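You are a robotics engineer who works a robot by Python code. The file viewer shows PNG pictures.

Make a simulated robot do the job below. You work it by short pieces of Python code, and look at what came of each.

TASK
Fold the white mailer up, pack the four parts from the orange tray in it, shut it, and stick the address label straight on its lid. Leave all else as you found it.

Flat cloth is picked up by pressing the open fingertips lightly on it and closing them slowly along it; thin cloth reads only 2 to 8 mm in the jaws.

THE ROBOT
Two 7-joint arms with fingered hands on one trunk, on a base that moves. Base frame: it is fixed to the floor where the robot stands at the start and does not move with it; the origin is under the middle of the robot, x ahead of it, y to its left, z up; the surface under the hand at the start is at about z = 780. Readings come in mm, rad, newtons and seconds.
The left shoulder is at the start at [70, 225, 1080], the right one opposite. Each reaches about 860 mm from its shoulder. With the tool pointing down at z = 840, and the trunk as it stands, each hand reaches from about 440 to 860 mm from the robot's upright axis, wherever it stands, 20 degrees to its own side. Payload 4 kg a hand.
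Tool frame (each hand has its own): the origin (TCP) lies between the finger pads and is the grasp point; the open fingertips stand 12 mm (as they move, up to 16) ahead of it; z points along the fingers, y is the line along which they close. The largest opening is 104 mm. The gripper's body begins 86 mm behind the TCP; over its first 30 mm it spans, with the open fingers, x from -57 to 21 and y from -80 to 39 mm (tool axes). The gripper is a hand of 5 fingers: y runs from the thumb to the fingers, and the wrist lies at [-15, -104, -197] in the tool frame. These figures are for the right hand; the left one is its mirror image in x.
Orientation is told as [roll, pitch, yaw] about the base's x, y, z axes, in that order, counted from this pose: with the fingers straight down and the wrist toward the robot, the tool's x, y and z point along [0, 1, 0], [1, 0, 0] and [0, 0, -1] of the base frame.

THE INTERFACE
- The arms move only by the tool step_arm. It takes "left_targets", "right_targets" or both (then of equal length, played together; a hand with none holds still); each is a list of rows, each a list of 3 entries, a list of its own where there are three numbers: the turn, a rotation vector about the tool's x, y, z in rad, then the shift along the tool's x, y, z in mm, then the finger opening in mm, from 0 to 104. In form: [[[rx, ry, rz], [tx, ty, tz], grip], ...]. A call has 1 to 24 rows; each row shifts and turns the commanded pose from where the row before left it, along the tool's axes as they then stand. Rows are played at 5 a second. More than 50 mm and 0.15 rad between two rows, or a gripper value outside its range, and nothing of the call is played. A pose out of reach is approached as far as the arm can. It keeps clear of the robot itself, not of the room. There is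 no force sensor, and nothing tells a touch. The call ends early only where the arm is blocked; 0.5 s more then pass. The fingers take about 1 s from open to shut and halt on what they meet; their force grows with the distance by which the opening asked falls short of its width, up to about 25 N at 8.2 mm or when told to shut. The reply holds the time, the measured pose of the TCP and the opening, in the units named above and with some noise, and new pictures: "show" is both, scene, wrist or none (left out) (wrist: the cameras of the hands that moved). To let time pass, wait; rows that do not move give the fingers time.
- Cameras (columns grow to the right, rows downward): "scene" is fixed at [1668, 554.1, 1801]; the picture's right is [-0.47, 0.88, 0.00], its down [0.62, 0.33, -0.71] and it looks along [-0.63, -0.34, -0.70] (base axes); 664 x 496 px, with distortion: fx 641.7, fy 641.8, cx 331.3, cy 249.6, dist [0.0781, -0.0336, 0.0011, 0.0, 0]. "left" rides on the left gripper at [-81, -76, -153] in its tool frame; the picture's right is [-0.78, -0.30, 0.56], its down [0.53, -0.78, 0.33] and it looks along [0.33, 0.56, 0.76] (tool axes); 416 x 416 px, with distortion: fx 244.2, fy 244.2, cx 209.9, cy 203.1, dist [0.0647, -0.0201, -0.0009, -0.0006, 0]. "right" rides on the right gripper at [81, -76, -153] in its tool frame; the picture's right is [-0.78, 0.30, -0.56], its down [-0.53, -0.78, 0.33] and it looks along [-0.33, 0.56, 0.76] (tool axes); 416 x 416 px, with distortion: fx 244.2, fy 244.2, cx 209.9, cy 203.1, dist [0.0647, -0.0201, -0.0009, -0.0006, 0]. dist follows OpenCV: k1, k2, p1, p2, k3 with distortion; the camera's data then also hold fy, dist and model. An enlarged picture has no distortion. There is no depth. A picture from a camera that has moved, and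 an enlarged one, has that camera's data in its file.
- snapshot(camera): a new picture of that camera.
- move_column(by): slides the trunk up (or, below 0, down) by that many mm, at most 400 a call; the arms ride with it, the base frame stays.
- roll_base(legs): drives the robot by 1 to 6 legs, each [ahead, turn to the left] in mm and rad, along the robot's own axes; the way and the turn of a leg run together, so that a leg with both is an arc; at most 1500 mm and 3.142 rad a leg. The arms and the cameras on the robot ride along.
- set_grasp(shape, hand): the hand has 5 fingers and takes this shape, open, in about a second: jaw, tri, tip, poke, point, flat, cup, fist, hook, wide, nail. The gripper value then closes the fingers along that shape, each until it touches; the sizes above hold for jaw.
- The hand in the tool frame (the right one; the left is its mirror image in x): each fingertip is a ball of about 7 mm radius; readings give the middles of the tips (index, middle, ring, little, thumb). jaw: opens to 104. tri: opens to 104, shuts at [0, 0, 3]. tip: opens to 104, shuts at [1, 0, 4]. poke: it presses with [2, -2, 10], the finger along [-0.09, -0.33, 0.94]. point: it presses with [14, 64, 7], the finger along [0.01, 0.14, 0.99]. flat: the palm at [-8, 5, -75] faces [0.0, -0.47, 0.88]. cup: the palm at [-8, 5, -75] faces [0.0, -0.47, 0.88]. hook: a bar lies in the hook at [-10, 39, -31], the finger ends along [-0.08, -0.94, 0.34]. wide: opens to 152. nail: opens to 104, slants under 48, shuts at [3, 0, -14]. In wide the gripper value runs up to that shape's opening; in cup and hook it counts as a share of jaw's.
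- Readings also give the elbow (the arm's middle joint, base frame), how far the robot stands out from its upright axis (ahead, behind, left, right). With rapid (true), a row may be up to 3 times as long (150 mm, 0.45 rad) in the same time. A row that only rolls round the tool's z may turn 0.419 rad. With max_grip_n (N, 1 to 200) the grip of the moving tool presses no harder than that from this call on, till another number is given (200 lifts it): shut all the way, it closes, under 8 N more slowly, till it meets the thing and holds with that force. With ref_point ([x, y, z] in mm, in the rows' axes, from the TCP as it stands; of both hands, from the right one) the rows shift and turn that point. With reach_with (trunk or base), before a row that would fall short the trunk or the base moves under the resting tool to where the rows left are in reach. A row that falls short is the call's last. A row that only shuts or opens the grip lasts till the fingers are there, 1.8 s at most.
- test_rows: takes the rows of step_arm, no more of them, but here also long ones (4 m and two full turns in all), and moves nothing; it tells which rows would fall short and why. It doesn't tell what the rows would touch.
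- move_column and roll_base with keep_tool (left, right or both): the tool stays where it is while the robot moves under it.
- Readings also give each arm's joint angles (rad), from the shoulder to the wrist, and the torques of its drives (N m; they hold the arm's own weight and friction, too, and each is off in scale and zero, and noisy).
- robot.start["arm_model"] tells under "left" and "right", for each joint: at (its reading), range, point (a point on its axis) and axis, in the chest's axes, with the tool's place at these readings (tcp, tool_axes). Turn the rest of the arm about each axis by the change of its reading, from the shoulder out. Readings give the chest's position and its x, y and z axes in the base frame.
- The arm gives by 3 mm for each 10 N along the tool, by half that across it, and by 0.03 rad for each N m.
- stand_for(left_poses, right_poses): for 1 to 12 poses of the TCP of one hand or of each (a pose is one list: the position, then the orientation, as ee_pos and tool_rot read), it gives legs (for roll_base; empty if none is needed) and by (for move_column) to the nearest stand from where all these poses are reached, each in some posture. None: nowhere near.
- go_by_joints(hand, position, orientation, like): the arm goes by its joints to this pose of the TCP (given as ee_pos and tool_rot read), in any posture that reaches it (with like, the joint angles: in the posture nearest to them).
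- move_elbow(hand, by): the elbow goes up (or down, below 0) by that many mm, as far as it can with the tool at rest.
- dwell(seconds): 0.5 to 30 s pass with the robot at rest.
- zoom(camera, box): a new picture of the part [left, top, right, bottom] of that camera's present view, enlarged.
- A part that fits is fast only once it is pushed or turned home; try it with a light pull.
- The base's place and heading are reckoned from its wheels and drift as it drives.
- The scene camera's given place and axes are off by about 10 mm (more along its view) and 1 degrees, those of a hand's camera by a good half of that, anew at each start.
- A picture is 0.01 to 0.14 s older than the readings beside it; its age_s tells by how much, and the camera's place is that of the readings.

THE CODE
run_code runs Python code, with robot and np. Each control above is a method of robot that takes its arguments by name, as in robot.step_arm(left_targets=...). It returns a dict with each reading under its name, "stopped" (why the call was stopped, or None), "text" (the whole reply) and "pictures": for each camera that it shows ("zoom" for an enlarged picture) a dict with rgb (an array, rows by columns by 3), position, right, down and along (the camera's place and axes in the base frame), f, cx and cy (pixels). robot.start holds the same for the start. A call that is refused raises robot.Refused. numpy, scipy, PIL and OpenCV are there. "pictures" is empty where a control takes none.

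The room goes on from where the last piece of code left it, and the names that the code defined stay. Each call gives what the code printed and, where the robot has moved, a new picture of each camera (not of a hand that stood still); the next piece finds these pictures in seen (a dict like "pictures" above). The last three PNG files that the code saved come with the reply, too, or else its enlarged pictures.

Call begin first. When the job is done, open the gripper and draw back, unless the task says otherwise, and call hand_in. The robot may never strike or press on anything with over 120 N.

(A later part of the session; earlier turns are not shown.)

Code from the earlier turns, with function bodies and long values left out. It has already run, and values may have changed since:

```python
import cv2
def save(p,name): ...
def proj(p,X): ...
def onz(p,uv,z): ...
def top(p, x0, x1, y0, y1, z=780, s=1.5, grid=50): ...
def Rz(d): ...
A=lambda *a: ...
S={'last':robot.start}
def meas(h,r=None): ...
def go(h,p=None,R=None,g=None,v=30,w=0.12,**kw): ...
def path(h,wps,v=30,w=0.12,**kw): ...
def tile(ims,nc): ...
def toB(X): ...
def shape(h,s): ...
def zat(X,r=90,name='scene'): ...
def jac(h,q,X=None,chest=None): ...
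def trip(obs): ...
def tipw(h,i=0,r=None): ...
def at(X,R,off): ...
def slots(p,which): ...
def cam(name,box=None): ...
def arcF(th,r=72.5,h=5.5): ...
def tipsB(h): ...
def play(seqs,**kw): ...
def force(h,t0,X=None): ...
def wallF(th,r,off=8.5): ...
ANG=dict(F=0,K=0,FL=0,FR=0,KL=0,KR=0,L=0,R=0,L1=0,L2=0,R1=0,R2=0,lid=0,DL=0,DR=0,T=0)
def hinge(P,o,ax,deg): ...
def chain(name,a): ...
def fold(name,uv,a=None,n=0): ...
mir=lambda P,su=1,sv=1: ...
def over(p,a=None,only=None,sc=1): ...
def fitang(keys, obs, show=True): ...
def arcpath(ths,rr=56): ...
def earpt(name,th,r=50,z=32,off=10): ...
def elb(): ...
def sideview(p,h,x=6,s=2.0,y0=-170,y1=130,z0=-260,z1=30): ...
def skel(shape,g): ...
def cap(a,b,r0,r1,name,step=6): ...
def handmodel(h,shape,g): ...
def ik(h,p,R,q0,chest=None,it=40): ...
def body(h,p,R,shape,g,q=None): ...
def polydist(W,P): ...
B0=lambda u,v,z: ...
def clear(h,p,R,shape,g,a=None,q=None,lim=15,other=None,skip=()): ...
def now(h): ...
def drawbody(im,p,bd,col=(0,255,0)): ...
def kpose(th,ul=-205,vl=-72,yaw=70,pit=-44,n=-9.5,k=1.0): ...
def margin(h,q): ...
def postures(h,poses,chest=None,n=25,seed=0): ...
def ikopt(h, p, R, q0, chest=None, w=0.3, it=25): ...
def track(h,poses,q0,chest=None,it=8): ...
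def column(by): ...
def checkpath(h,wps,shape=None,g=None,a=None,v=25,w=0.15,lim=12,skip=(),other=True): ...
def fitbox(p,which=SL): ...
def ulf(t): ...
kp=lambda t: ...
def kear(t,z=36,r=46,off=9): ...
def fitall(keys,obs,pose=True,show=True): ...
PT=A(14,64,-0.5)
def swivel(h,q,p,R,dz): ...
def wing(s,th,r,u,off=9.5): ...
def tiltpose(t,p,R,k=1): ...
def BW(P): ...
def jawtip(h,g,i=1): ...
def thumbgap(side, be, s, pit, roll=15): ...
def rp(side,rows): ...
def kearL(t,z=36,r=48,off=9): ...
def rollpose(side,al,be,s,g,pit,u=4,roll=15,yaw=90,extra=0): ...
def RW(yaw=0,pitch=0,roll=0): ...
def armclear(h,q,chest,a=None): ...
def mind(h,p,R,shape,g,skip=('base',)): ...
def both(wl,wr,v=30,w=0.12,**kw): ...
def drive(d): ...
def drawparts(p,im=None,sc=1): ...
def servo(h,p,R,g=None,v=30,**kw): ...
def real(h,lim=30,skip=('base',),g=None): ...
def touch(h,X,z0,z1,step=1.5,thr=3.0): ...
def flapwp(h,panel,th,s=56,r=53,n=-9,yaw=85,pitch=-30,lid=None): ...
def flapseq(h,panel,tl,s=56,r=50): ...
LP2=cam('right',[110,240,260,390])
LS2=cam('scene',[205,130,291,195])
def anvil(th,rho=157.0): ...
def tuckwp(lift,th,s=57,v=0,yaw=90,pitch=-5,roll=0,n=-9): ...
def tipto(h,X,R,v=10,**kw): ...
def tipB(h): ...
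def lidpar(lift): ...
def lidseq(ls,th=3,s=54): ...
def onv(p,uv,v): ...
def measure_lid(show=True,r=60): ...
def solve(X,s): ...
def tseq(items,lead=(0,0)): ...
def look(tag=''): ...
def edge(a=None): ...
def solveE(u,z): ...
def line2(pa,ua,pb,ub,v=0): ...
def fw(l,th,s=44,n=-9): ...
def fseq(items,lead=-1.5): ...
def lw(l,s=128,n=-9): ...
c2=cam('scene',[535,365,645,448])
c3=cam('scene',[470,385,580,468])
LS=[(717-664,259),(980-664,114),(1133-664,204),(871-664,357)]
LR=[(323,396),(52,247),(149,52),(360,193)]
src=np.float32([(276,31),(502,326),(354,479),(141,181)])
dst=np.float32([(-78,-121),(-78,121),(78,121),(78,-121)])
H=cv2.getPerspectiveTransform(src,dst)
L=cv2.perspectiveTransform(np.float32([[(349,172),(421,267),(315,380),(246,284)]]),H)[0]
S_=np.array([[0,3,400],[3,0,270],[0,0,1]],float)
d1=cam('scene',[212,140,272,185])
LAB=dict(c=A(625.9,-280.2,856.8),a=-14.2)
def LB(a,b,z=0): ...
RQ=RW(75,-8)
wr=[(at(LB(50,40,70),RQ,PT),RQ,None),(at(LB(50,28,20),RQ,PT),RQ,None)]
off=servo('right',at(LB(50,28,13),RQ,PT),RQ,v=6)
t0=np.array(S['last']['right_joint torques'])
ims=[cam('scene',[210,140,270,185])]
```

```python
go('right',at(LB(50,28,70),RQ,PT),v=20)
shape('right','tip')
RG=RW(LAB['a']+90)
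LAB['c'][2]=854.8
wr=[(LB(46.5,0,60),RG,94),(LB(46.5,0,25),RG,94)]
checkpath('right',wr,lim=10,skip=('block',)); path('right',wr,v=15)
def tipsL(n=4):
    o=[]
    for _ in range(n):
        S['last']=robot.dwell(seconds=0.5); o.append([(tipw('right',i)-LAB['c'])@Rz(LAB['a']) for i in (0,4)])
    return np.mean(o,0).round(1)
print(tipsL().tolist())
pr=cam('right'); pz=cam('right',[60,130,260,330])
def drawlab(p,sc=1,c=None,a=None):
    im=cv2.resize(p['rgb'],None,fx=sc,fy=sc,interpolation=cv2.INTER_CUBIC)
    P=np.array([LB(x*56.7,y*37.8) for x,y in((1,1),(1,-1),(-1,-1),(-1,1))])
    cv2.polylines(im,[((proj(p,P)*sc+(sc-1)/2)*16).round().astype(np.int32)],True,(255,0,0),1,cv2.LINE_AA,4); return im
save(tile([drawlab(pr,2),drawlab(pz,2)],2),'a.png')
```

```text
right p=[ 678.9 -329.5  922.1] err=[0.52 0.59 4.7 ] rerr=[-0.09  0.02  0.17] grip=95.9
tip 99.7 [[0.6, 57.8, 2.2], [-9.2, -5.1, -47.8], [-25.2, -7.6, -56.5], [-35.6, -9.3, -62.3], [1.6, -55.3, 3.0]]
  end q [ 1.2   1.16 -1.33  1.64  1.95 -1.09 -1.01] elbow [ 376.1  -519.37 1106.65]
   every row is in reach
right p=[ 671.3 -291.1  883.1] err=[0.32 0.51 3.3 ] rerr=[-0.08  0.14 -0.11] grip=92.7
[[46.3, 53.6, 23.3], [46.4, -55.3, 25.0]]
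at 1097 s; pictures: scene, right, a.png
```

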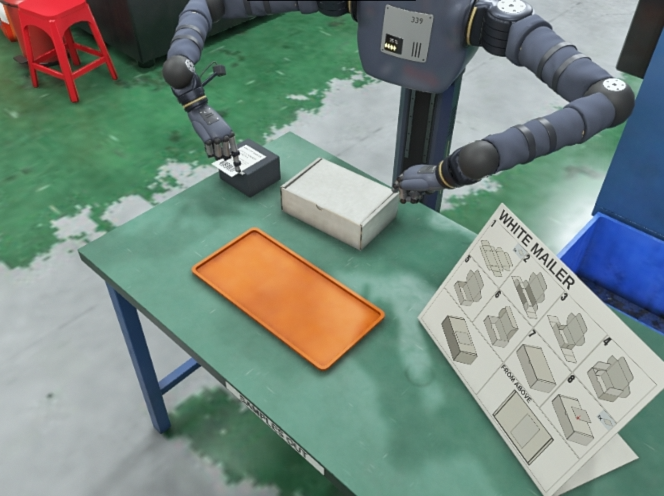

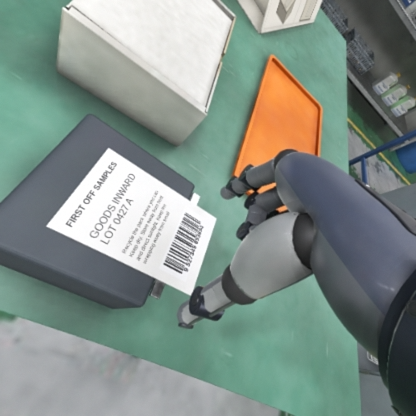

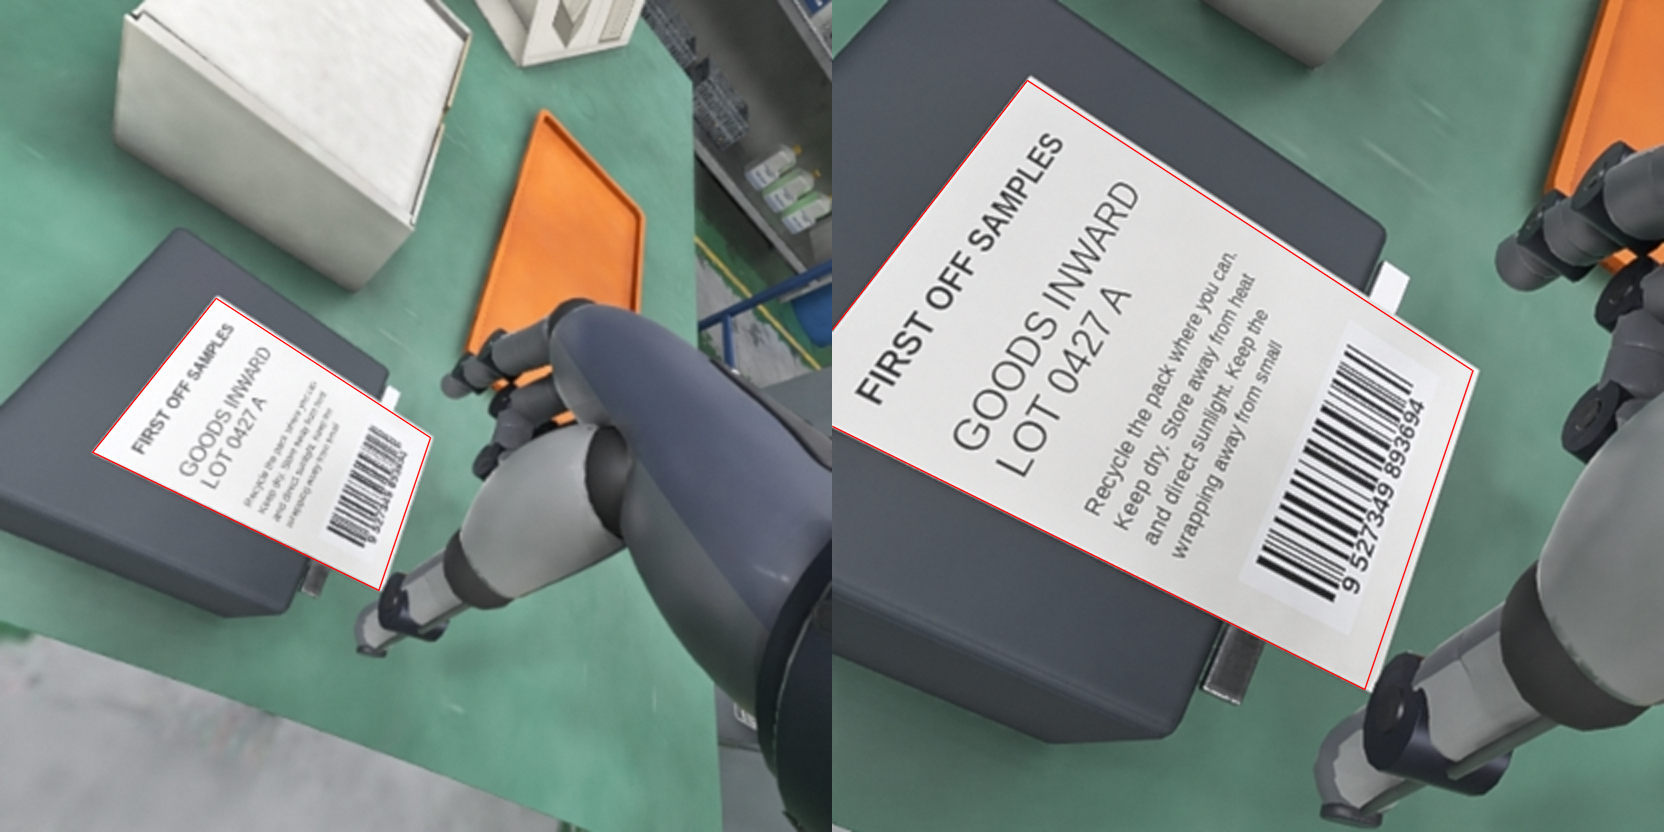

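```python
RG=RW(LAB['a']+90,-0.8)
P=LB(47.5,0.8,10); go('right',P,RG,88,v=6); T=tipsL(); print(T.tolist())
for k in range(3):
    d=A(47,0.3,0)-T.mean(0); P=P+Rz(LAB['a'])@d
    go('right',P,v=4); T=tipsL(); print(T.tolist())
    if np.abs(A(47,0.3,0)-T.mean(0)).max()<0.6: break
save(tile([cam('scene',[205,140,265,185]),cam('right',[140,170,280,310])],2),'a.png')
```

```text
right p=[ 670.5 -289.6  867.5] err=[-1.64  1.48  2.7 ] rerr=[-0.12 -0.03 -0.11] grip=92.2
[[45.7, 48.6, 7.8], [45.6, -50.7, 8.8]]
right p=[ 675.7 -289.   858.8] err=[1.92 1.1  2.3 ] rerr=[-0.18 -0.01 -0.11] grip=91.3
[[50.4, 50.8, -1.0], [50.3, -48.5, -0.1]]
right p=[ 668.8 -288.6  860.6] err=[-1.53  1.5   3.55] rerr=[-0.15 -0.14 -0.11] grip=91.3
[[44.1, 49.9, 0.6], [44.0, -49.4, 1.5]]
right p=[ 673.8 -291.1  859. ] err=[ 0.6  -0.32  3.  ] rerr=[-0.18 -0.01 -0.11] grip=91.3
[[49.3, 48.4, -0.6], [49.2, -50.9, 0.3]]
at 1108 s; pictures: scene, right, a.png
```

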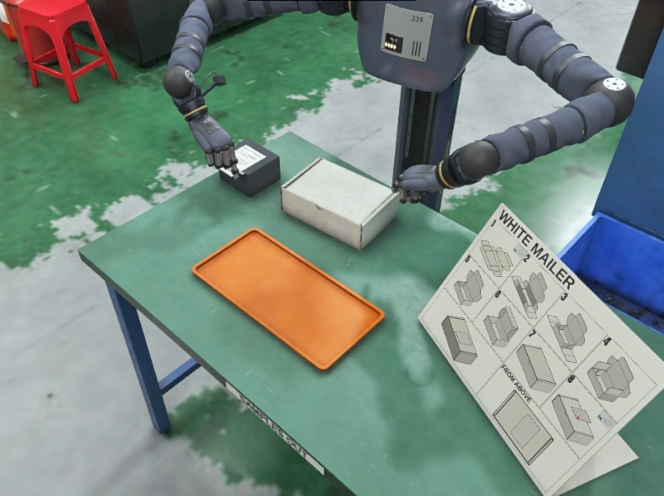

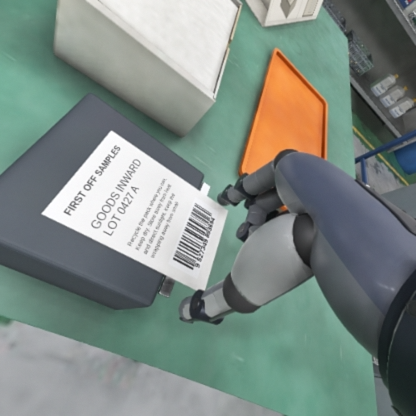

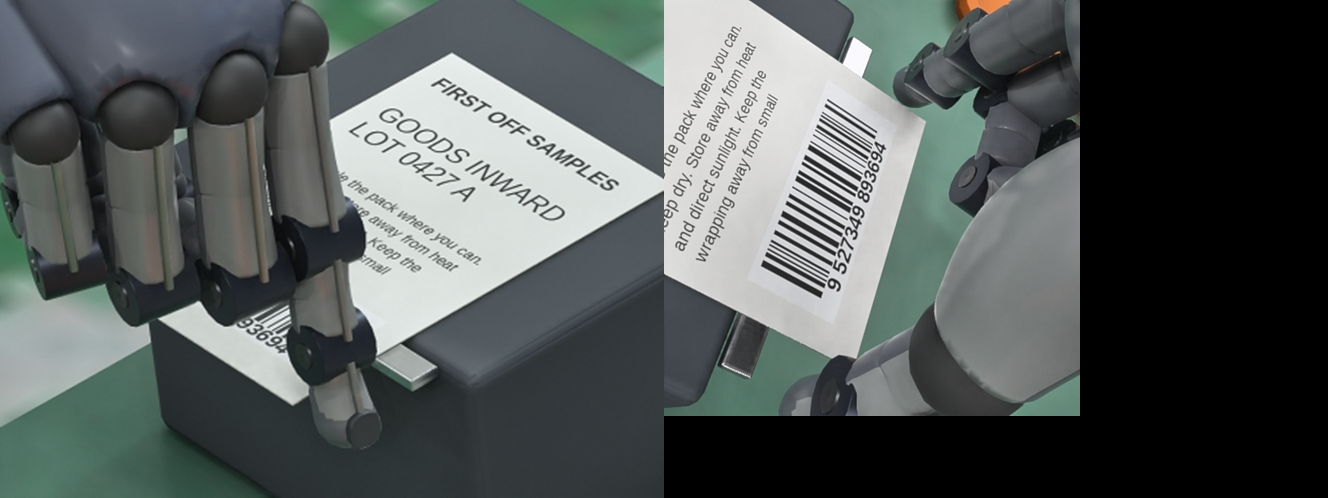

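```python
P=P+Rz(LAB['a'])@A(-1.0,0.8,0); go('right',P,v=4); T=tipsL(2); print(T.tolist())
go('right',g=82,max_grip_n=4); T=tipsL(2); print(T.tolist())
go('right',g=60,max_grip_n=4); robot.dwell(seconds=1.5); T=tipsL(3); print(T.tolist(),S['last']['right_grip_width'])
save(tile([cam('scene',[205,140,265,185]),cam('right',[150,170,290,310])],2),'a.png')
```

```text
right p=[ 673.  -289.4  859.7] err=[0.57 0.36 3.7 ] rerr=[-0.21 -0.12 -0.11] grip=91.3
[[48.2, 49.9, -0.2], [48.1, -49.5, 0.7]]
right p=[ 673.1 -289.4  859.7] err=[0.67 0.36 3.7 ] rerr=[-0.18 -0.01 -0.11] grip=84.3
[[48.4, 51.7, 1.6], [47.3, -45.4, 1.8]]
right p=[ 673.4 -290.3  859.5] err=[ 0.97 -0.54  3.5 ] rerr=[-0.18 -0.01 -0.11] grip=70.9
[[48.4, 44.6, 0.5], [48.1, -43.2, 1.3]] 70.5
at 1117 s; pictures: scene, right, a.png
```

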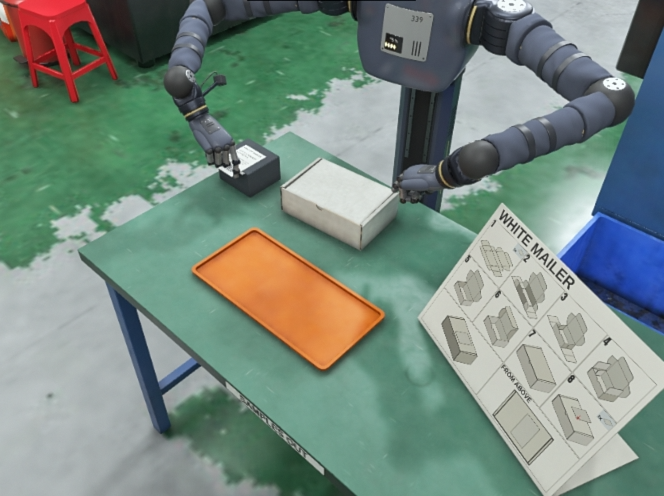

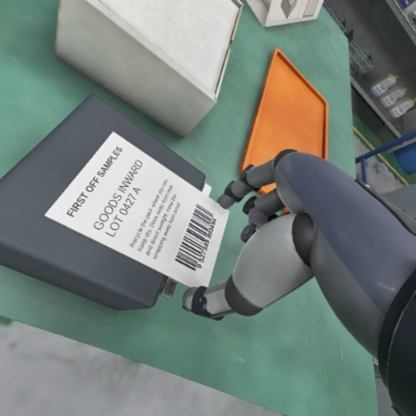

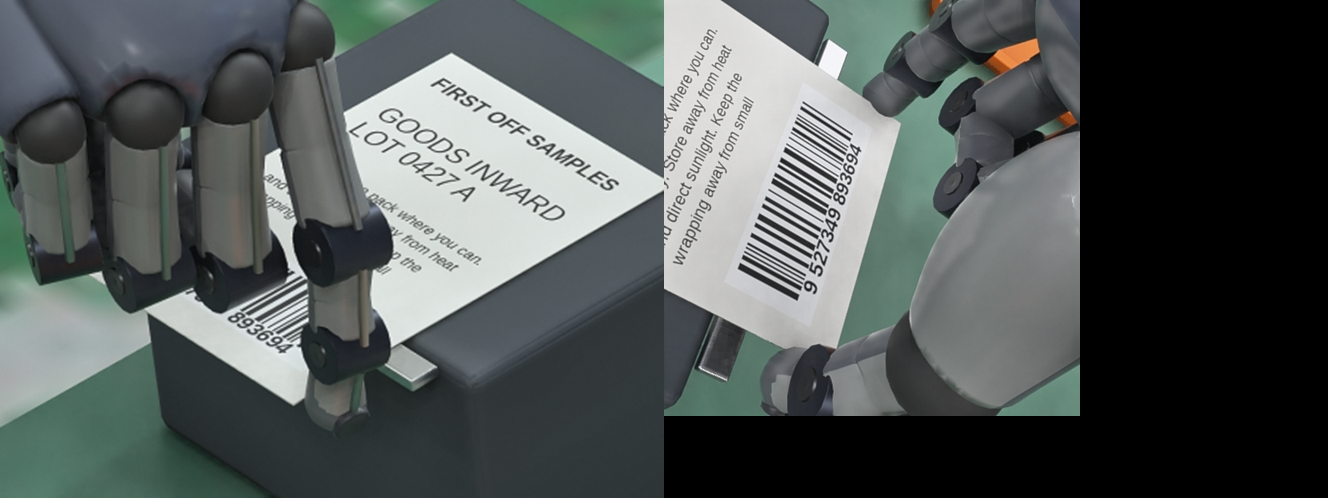

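```python
go('right',g=80); P=P-A(0,0,2.0); go('right',P,v=3); T=tipsL(2); print(T.tolist())
go('right',g=60,max_grip_n=4); robot.dwell(seconds=1.5); go('right',g=55,max_grip_n=8); T=tipsL(3); print(T.tolist(),S['last']['right_grip_width'])
t0=np.array(S['last']['right_joint torques']); ims=[cam('scene',[205,135,275,188])]
for dz in (2,4,7):
    go('right',P+A(0,0,dz),v=2); print(dz,force('right',t0),tipsL(1).tolist(),S['last']['right_grip_width']); ims.append(cam('scene',[205,135,275,188]))
save(tile(ims,2),'a.png')
```

```text
right p=[ 673.  -289.1  858.1] err=[0.57 0.66 2.1 ] rerr=[-0.12 -0.03 -0.11] grip=78.7
right p=[ 673.8 -289.5  857.4] err=[1.37 0.26 3.4 ] rerr=[-0.18 -0.01 -0.11] grip=79.9
[[48.5, 49.7, -0.9], [49.2, -44.4, -1.0]]
right p=[ 673.7 -289.3  857.5] err=[1.27 0.46 3.5 ] rerr=[-0.12 -0.03 -0.11] grip=59.2
right p=[ 673.7 -289.4  857.5] err=[1.27 0.36 3.5 ] rerr=[-0.18 -0.01 -0.11] grip=51.1
[[48.0, 36.8, -0.5], [49.0, -32.3, -0.6]] 54.1
right p=[ 673.  -288.7  859.7] err=[0.57 1.06 3.7 ] rerr=[-0.18 -0.01 -0.11] grip=54.3
2 [ 0.4   0.48 -1.01] [[47.2, 37.2, 1.8], [48.2, -32.0, 1.7]] 54.3
right p=[ 672.7 -288.4  859.9] err=[0.27 1.36 1.9 ] rerr=[-0.21 -0.12 -0.11] grip=54.3
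4 [ 0.46  0.56 -0.91] [[47.0, 37.4, 2.0], [47.9, -31.7, 1.9]] 54.3
right p=[ 671.8 -289.1  863.8] err=[-0.63  0.66  2.8 ] rerr=[-0.18 -0.01 -0.11] grip=54.3
7 [ 0.45  0.5  -0.78] [[46.2, 36.5, 5.8], [47.1, -32.6, 5.7]] 54.3
at 1128 s; pictures: scene, right, a.png
```

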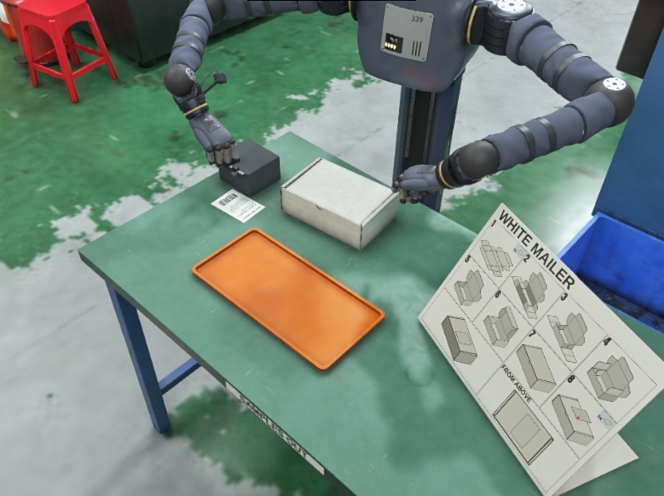

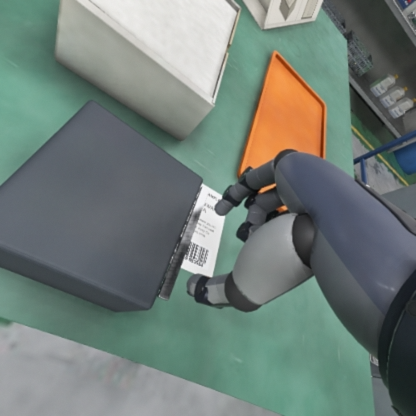

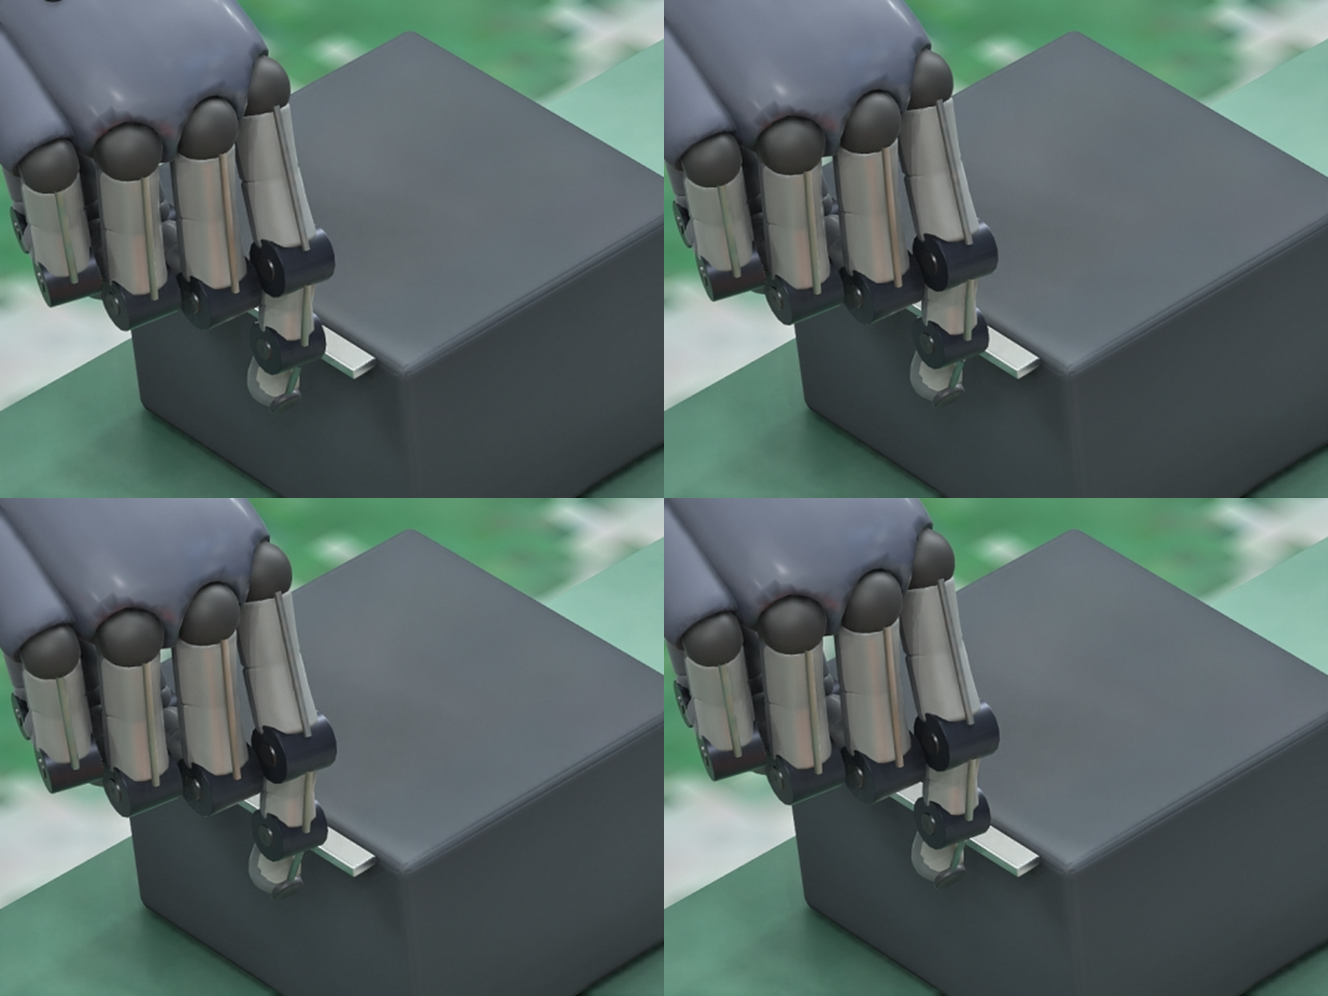

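```python
go('right',P+A(0,0,50),v=10)
path('right',[(A(760,-290,900),RG,80)],v=20)
s=cam('scene',[200,175,280,235]); r=cam('right'); save(s,'a.png'); save(cv2.resize(r['rgb'],None,fx=2,fy=2,interpolation=cv2.INTER_CUBIC),'b.png')
```

```text
right p=[ 671.8 -289.2  908.3] err=[-0.63  0.56  4.3 ] rerr=[-0.18 -0.01 -0.11] grip=54.3
right p=[ 760.2 -291.2  901.5] err=[ 0.2 -1.2  1.5] rerr=[-0.09  0.08 -0.11] grip=79.0
at 1131 s; pictures: scene, right, a.png, b.png
```

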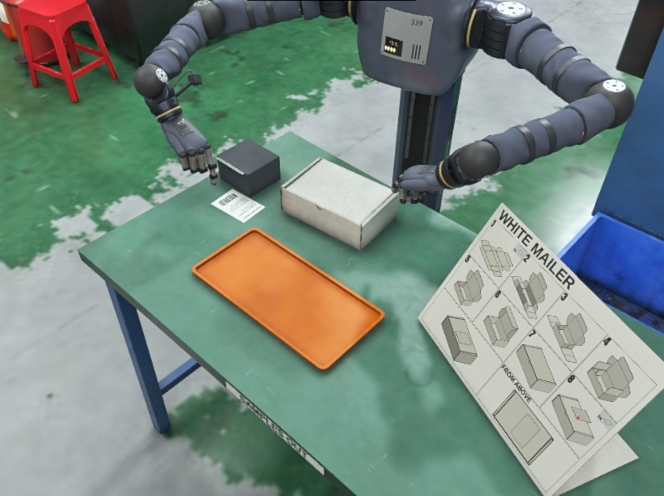

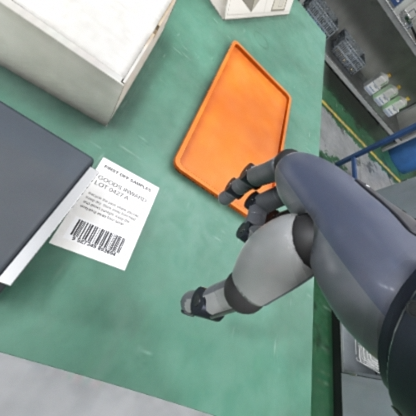

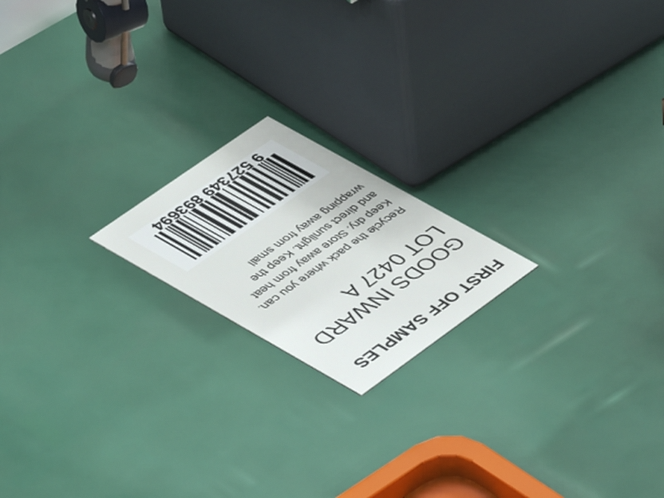

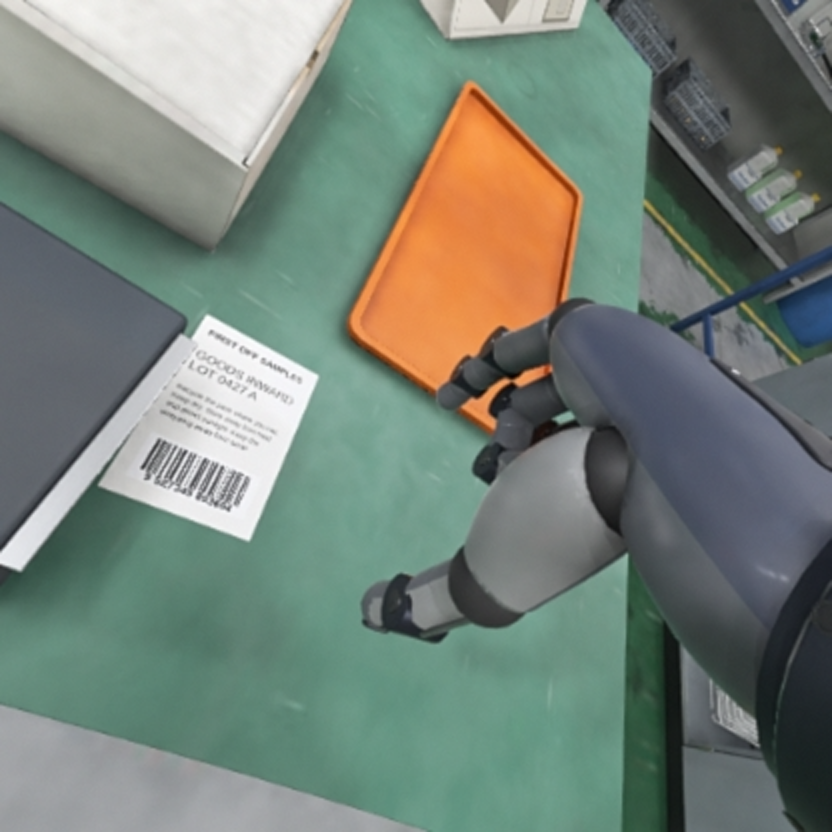

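```python
cs=[(90,238),(268,117),(538,266),(362,394)]; cr=[(249/2-.25,540/2-.25),(99/2-.25,485/2-.25),(206/2-.25,316/2-.25),(318/2-.25,375/2-.25)]
for a,b in zip(cs,cr): print(trip([(s,a),(r,b)])[0], onz(s,[a],780.5)[0], onz(r,[b],780.5)[0])
shape('right','nail'); ims=[]
for g in (104,76,48,30,10):
    go('right',g=g,max_grip_n=5); S['last']=robot.dwell(seconds=1.0); print(g,S['last']['right_grip_width'],S['last']['right_fingertips'])
    if g in(76,48,10): ims+= [zat(meas('right')[0]+A(0,0,20),65),cam('right',[160,150,320,330])]
save(tile(ims,2),'a.png')
```

```text
[ 729.41 -301.32  781.54] [ 728.27 -301.96  780.5 ] [ 729.87 -301.35  780.5 ]
[ 654.9  -288.65  781.26] [ 653.69 -289.    780.5 ] [ 655.26 -288.84  780.5 ]
[ 673.21 -176.95  779.89] [ 673.26 -176.34  780.5 ] [ 673.55 -177.73  780.5 ]
[ 747.98 -189.    781.13] [ 747.39 -189.45  780.5 ] [ 748.2  -188.65  780.5 ]
nail 98.0 [[-0.6, 57.2, 3.3], [-9.2, -4.4, -48.1], [-25.1, -7.1, -55.8], [-37.2, -7.9, -61.6], [-0.3, -58.2, 0.5]]
right p=[ 759.5 -289.4  902.1] err=[-0.5  0.6  2.1] rerr=[-0.18 -0.01 -0.11] grip=98.0
104 98.0 [[-0.6, 57.2, 3.3], [-9.2, -4.4, -48.1], [-25.1, -7.1, -55.8], [-37.2, -7.9, -61.6], [-0.3, -58.2, 0.5]]
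right p=[ 759.5 -289.4  902.1] err=[-0.5  0.6  2.1] rerr=[-0.18 -0.01 -0.11] grip=77.6
76 77.9 [[0.0, 44.7, 3.7], [-9.2, -4.7, -46.2], [-25.3, -7.5, -54.5], [-37.2, -7.9, -61.6], [0.2, -46.4, 3.9]]
right p=[ 759.5 -289.4  902.1] err=[-0.5  0.6  2.1] rerr=[-0.18 -0.01 -0.11] grip=49.9
48 48.2 [[0.5, 30.9, -14.1], [-9.4, -4.1, -47.1], [-24.9, -6.9, -54.7], [-35.2, -9.2, -61.7], [1.5, -31.8, -14.3]]
right p=[ 759.5 -289.4  902.1] err=[-0.5  0.6  2.1] rerr=[-0.18 -0.01 -0.11] grip=30.4
30 30.3 [[1.4, 22.4, -13.9], [-9.4, -4.1, -47.1], [-24.9, -6.9, -54.7], [-35.2, -9.2, -61.7], [0.8, -21.3, -14.7]]
right p=[ 759.5 -289.4  902.1] err=[-0.5  0.6  2.1] rerr=[-0.18 -0.01 -0.11] grip=10.6
10 11.1 [[2.4, 11.4, -13.5], [-8.7, -4.3, -46.5], [-26.0, -5.9, -55.8], [-37.5, -8.0, -60.4], [1.8, -12.2, -14.8]]
at 1143 s; pictures: scene, right, a.png
```

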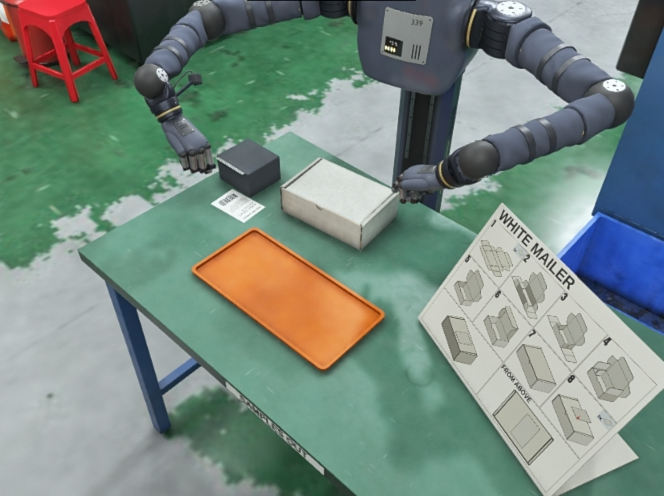

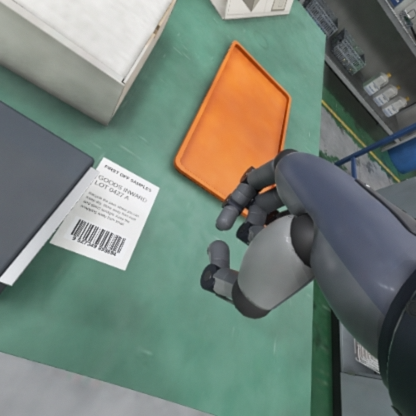

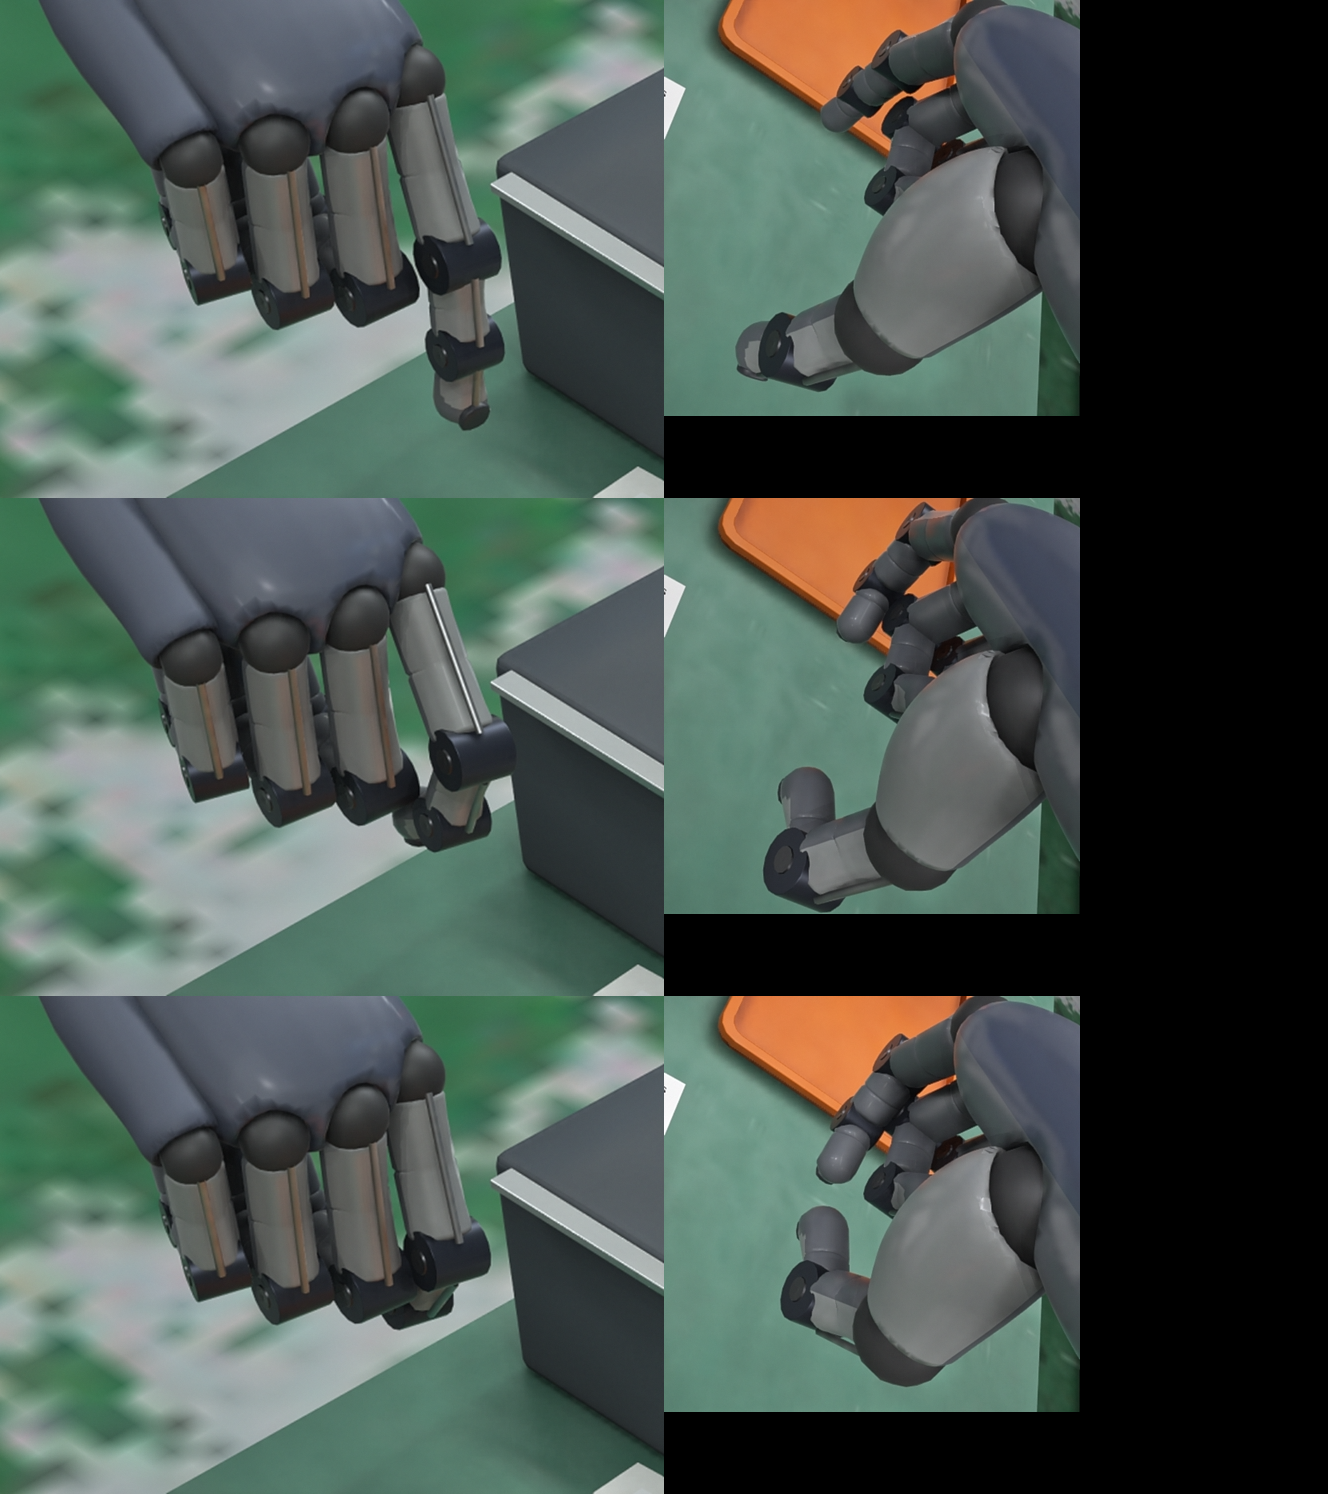

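```python
LAB=dict(c=A(701.3,-239.0,780.5),a=-99.4)   # +a toward the barcode end
NI=A(1,29,-14)
RN=RW(80.6,6)
go('right',g=44)
wr=[(at(LB(-70,0,90),RN,NI),RN,44),(at(LB(-70,0,22),RN,NI),RN,44)]
checkpath('right',wr,shape='tip',lim=12,skip=('table',)); path('right',wr,v=15)
print(tipsL(2).tolist())
t0=np.array(S['last']['right_joint torques']); PN=at(LB(-70,0,0),RN,NI)
for z in (12,9,7.5,6,4.5,3,1.5,0):
    go('right',PN+A(0,0,z),v=3); f=force('right',t0,tipw('right',0)); print(z,((tipw('right',0)-LAB['c'])@Rz(LAB['a'])).round(1),f)
    if f[2]>1.5: break
save(tile([zat(LB(-60,0,10),45),zat(LB(-50,0,5),55,'right')],2),'a.png')
```

```text
right p=[ 759.5 -289.4  902.1] err=[-0.5  0.6  2.1] rerr=[-0.18 -0.01 -0.11] grip=43.7
  8/8 [ 132. -180.   12.] block:th1=23
  end q [ 1.15  0.82 -1.39  1.46  1.73 -1.04 -0.92] elbow [ 454.07 -451.29 1055.53]
   every row is in reach
right p=[ 709.4 -200.8  794.4] err=[ 0.63 -0.8   2.79] rerr=[-0.39 -0.17 -0.02] grip=44.1
[[-69.5, 0.2, 25.4], [-10.2, -0.6, 32.4]]
right p=[ 708.1 -200.7  784.3] err=[-0.67 -0.7   2.69] rerr=[-0.39 -0.17 -0.02] grip=44.1
12 [-69.3  -0.8  15. ] [-0.42 -0.42  0.48]
right p=[ 709.4 -200.2  783.4] err=[ 0.63 -0.2   4.79] rerr=[-0.41 -0.28 -0.01] grip=44.1
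9 [-70.    0.4  14.1] [-0.17 -0.57  0.75]
right p=[ 710.3 -198.7  782.1] err=[1.53 1.3  4.99] rerr=[-0.39 -0.17 -0.02] grip=44.1
7.5 [-71.7   1.1  12.8] [-0.42 -0.76  1.1 ]
right p=[ 707.9 -200.2  778.7] err=[-0.87 -0.2   3.09] rerr=[-0.39 -0.17 -0.02] grip=44.1
6 [-69.8  -1.1   9.4] [-0.27 -0.13 -0.03]
right p=[ 707.8 -200.4  777.2] err=[-0.97 -0.4   3.09] rerr=[-0.39 -0.17 -0.02] grip=44.1
4.5 [-69.6  -1.1   7.9] [-0.36 -0.64  0.89]
right p=[ 708.2 -199.8  776.6] err=[-0.57  0.2   3.99] rerr=[-0.22 -0.19 -0.08] grip=44.1
3 [-70.2  -0.8   7.4] [0.48 0.36 2.53]
at 1153 s; pictures: scene, right, a.png
```

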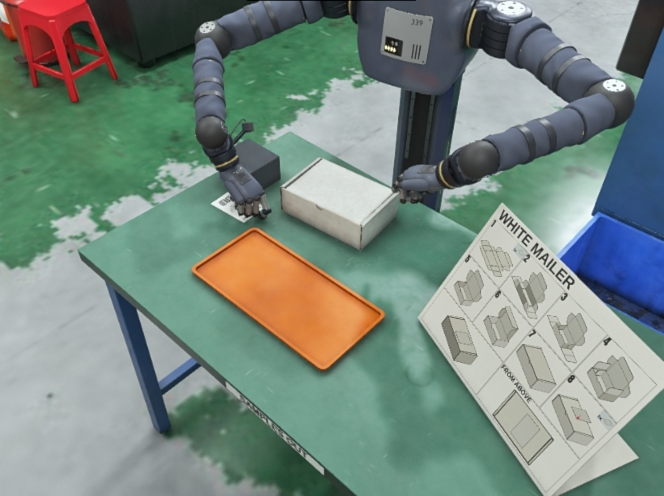

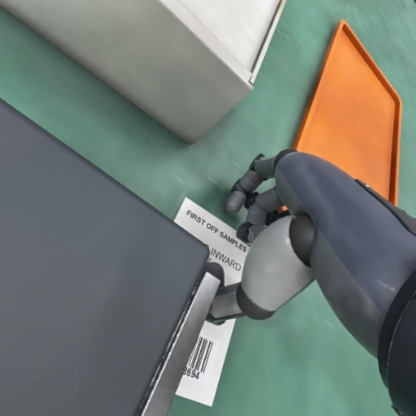

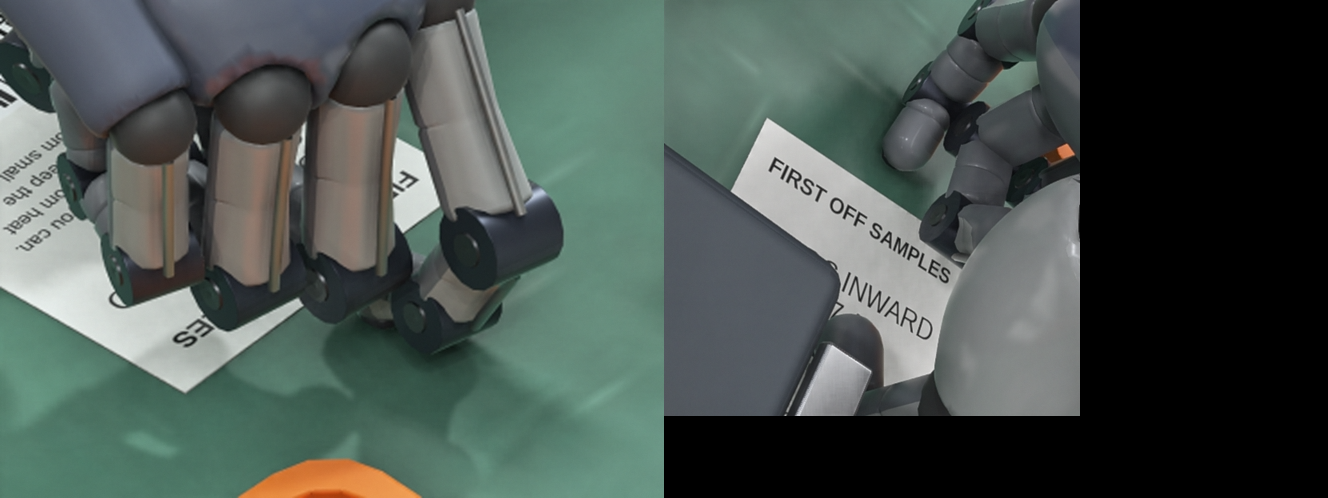

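```python
dA=Rz(LAB['a'])@A(1,0,0); ims=[]
for d in (12,22):
    go('right',PN+A(0,0,3.3)+dA*d,v=2.5); print(d,((tipw('right',0)-LAB['c'])@Rz(LAB['a'])).round(1),force('right',t0,tipw('right',0)))
    ims+=[drawlab(zat(LB(0,0,0),80)),drawlab(zat(LB(-45,0,5),55,'right'))]
save(tile(ims,2),'a.png')
```

```text
right p=[ 706.5 -210.4  776.8] err=[-0.31  1.44  3.89] rerr=[-0.11 -0.21 -0.08] grip=44.3
12 [-60.2  -1.1   7.3] [0.32 1.72 4.56]
right p=[ 705.1 -220.1  777.5] err=[-0.08  1.61  4.59] rerr=[-0.05 -0.22 -0.02] grip=43.6
22 [-50.2  -0.2   8.3] [0.3  2.12 4.45]
at 1155 s; pictures: scene, right, a.png
```

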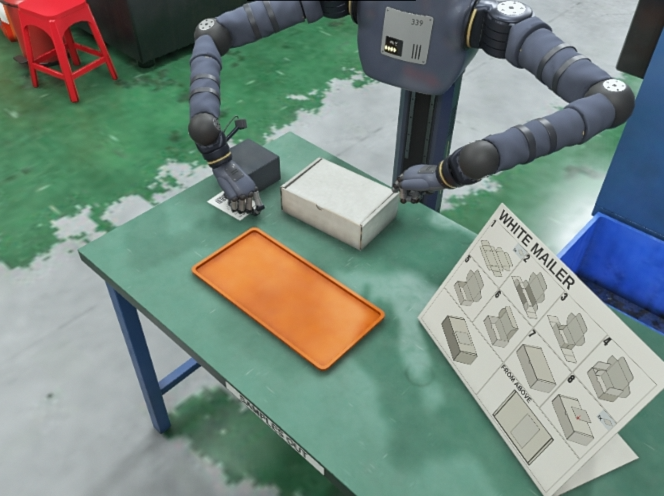

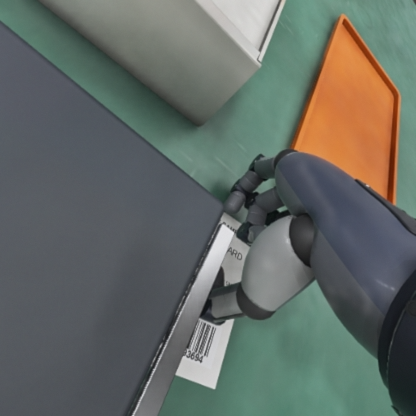

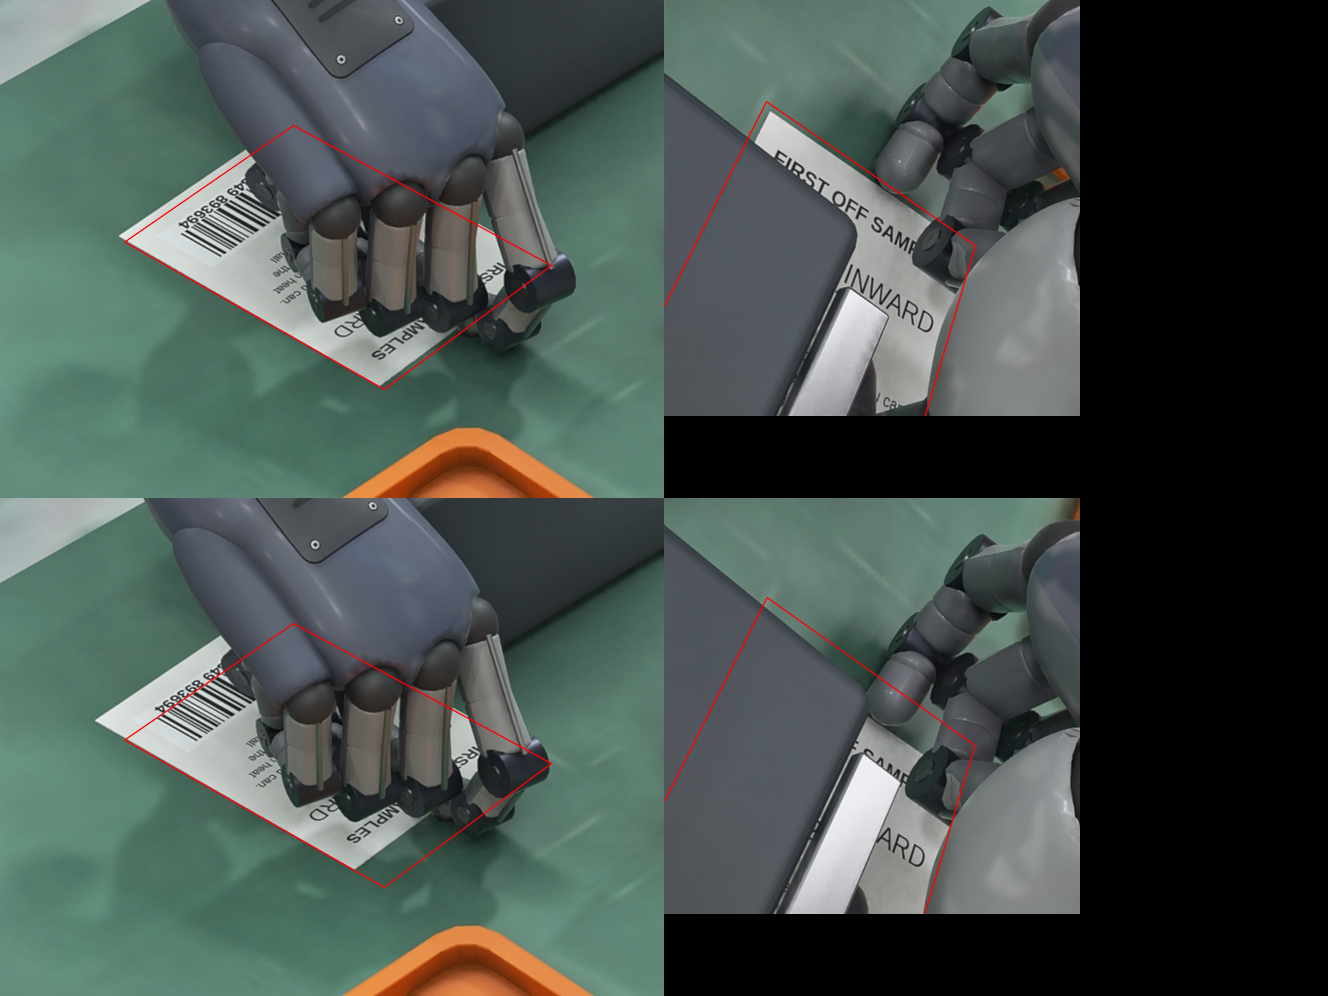

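```python
def labfind(p,z=780.5,thr=None):
    # bright, grey pixels near the expected place -> top view mask
    im=top(p,LAB['c'][0]-110,LAB['c'][0]+110,LAB['c'][1]-170,LAB['c'][1]+110,z=z,s=3,grid=20); return im
ims=[]
for d in (45,70):
    go('right',PN+A(0,0,3.8)+dA*d,v=4); print(d,((tipw('right',0)-LAB['c'])@Rz(LAB['a'])).round(1),force('right',t0,tipw('right',0)))
    s=zat(LB(d+10,0,0),95); ims.append(labfind(s))
save(tile(ims,2),'a.png'); real('right',15,skip=('table',))
```

```text
right p=[ 701.6 -244.   775.9] err=[0.18 0.4  2.49] rerr=[-0.23 -0.25 -0.13] grip=44.4
45 [-26.1   0.3   6.6] [0.85 1.48 2.96]
right p=[ 698.2 -269.3  776.2] err=[ 0.86 -0.24  2.79] rerr=[-0.28 -0.18 -0.02] grip=44.3
70 [-0.6  1.1  6.9] [0.39 0.3  0.56]
Traceback (most recent call last):
  File "code122", line 3, in real
    r=S['last']; print('  clear:',clear(h,*meas(h),r[h+'_shape'],g or min(r[h+'_grip_width'],104),None,r[h+'_joint angles'],lim,now('left' if h=='right' else 'right'),skip),'elbow',r[h+'_elbow'])
                                  ~~~~~^^^^^^^^^^^^^^^^^^^^^^^^^^^^^^^^^^^^^^^^^^^^^^^^^^^^^^^^^^^^^^^^^^^^^^^^^^^^^^^^^^^^^^^^^^^^^^^^^^^^^^^^^^^^^^^^^^^^^^^^^^^^^^^^^^^^^
  File "code43", line 87, in clear
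    W,r,n=body(h,p,R,shape,g,q); out=[]
          ~~~~^^^^^^^^^^^^^^^^^
  File "code43", line 66, in body
    P,r,n=handmodel(h,shape,g); W=P@R.T+p; n=list(n)
          ~~~~~~~~~^^^^^^^^^^^
  File "code43", line 47, in handmodel
    o+=cap(T[0],T[1],15,12,'th1')+cap(T[1],T[2],10,9,'th2')+cap(T[2],T[3],9,8,'th3',4)
           ~^^^
TypeError: 'NoneType' object is not subscriptable
at 1159 s; pictures: scene, right, a.png
```

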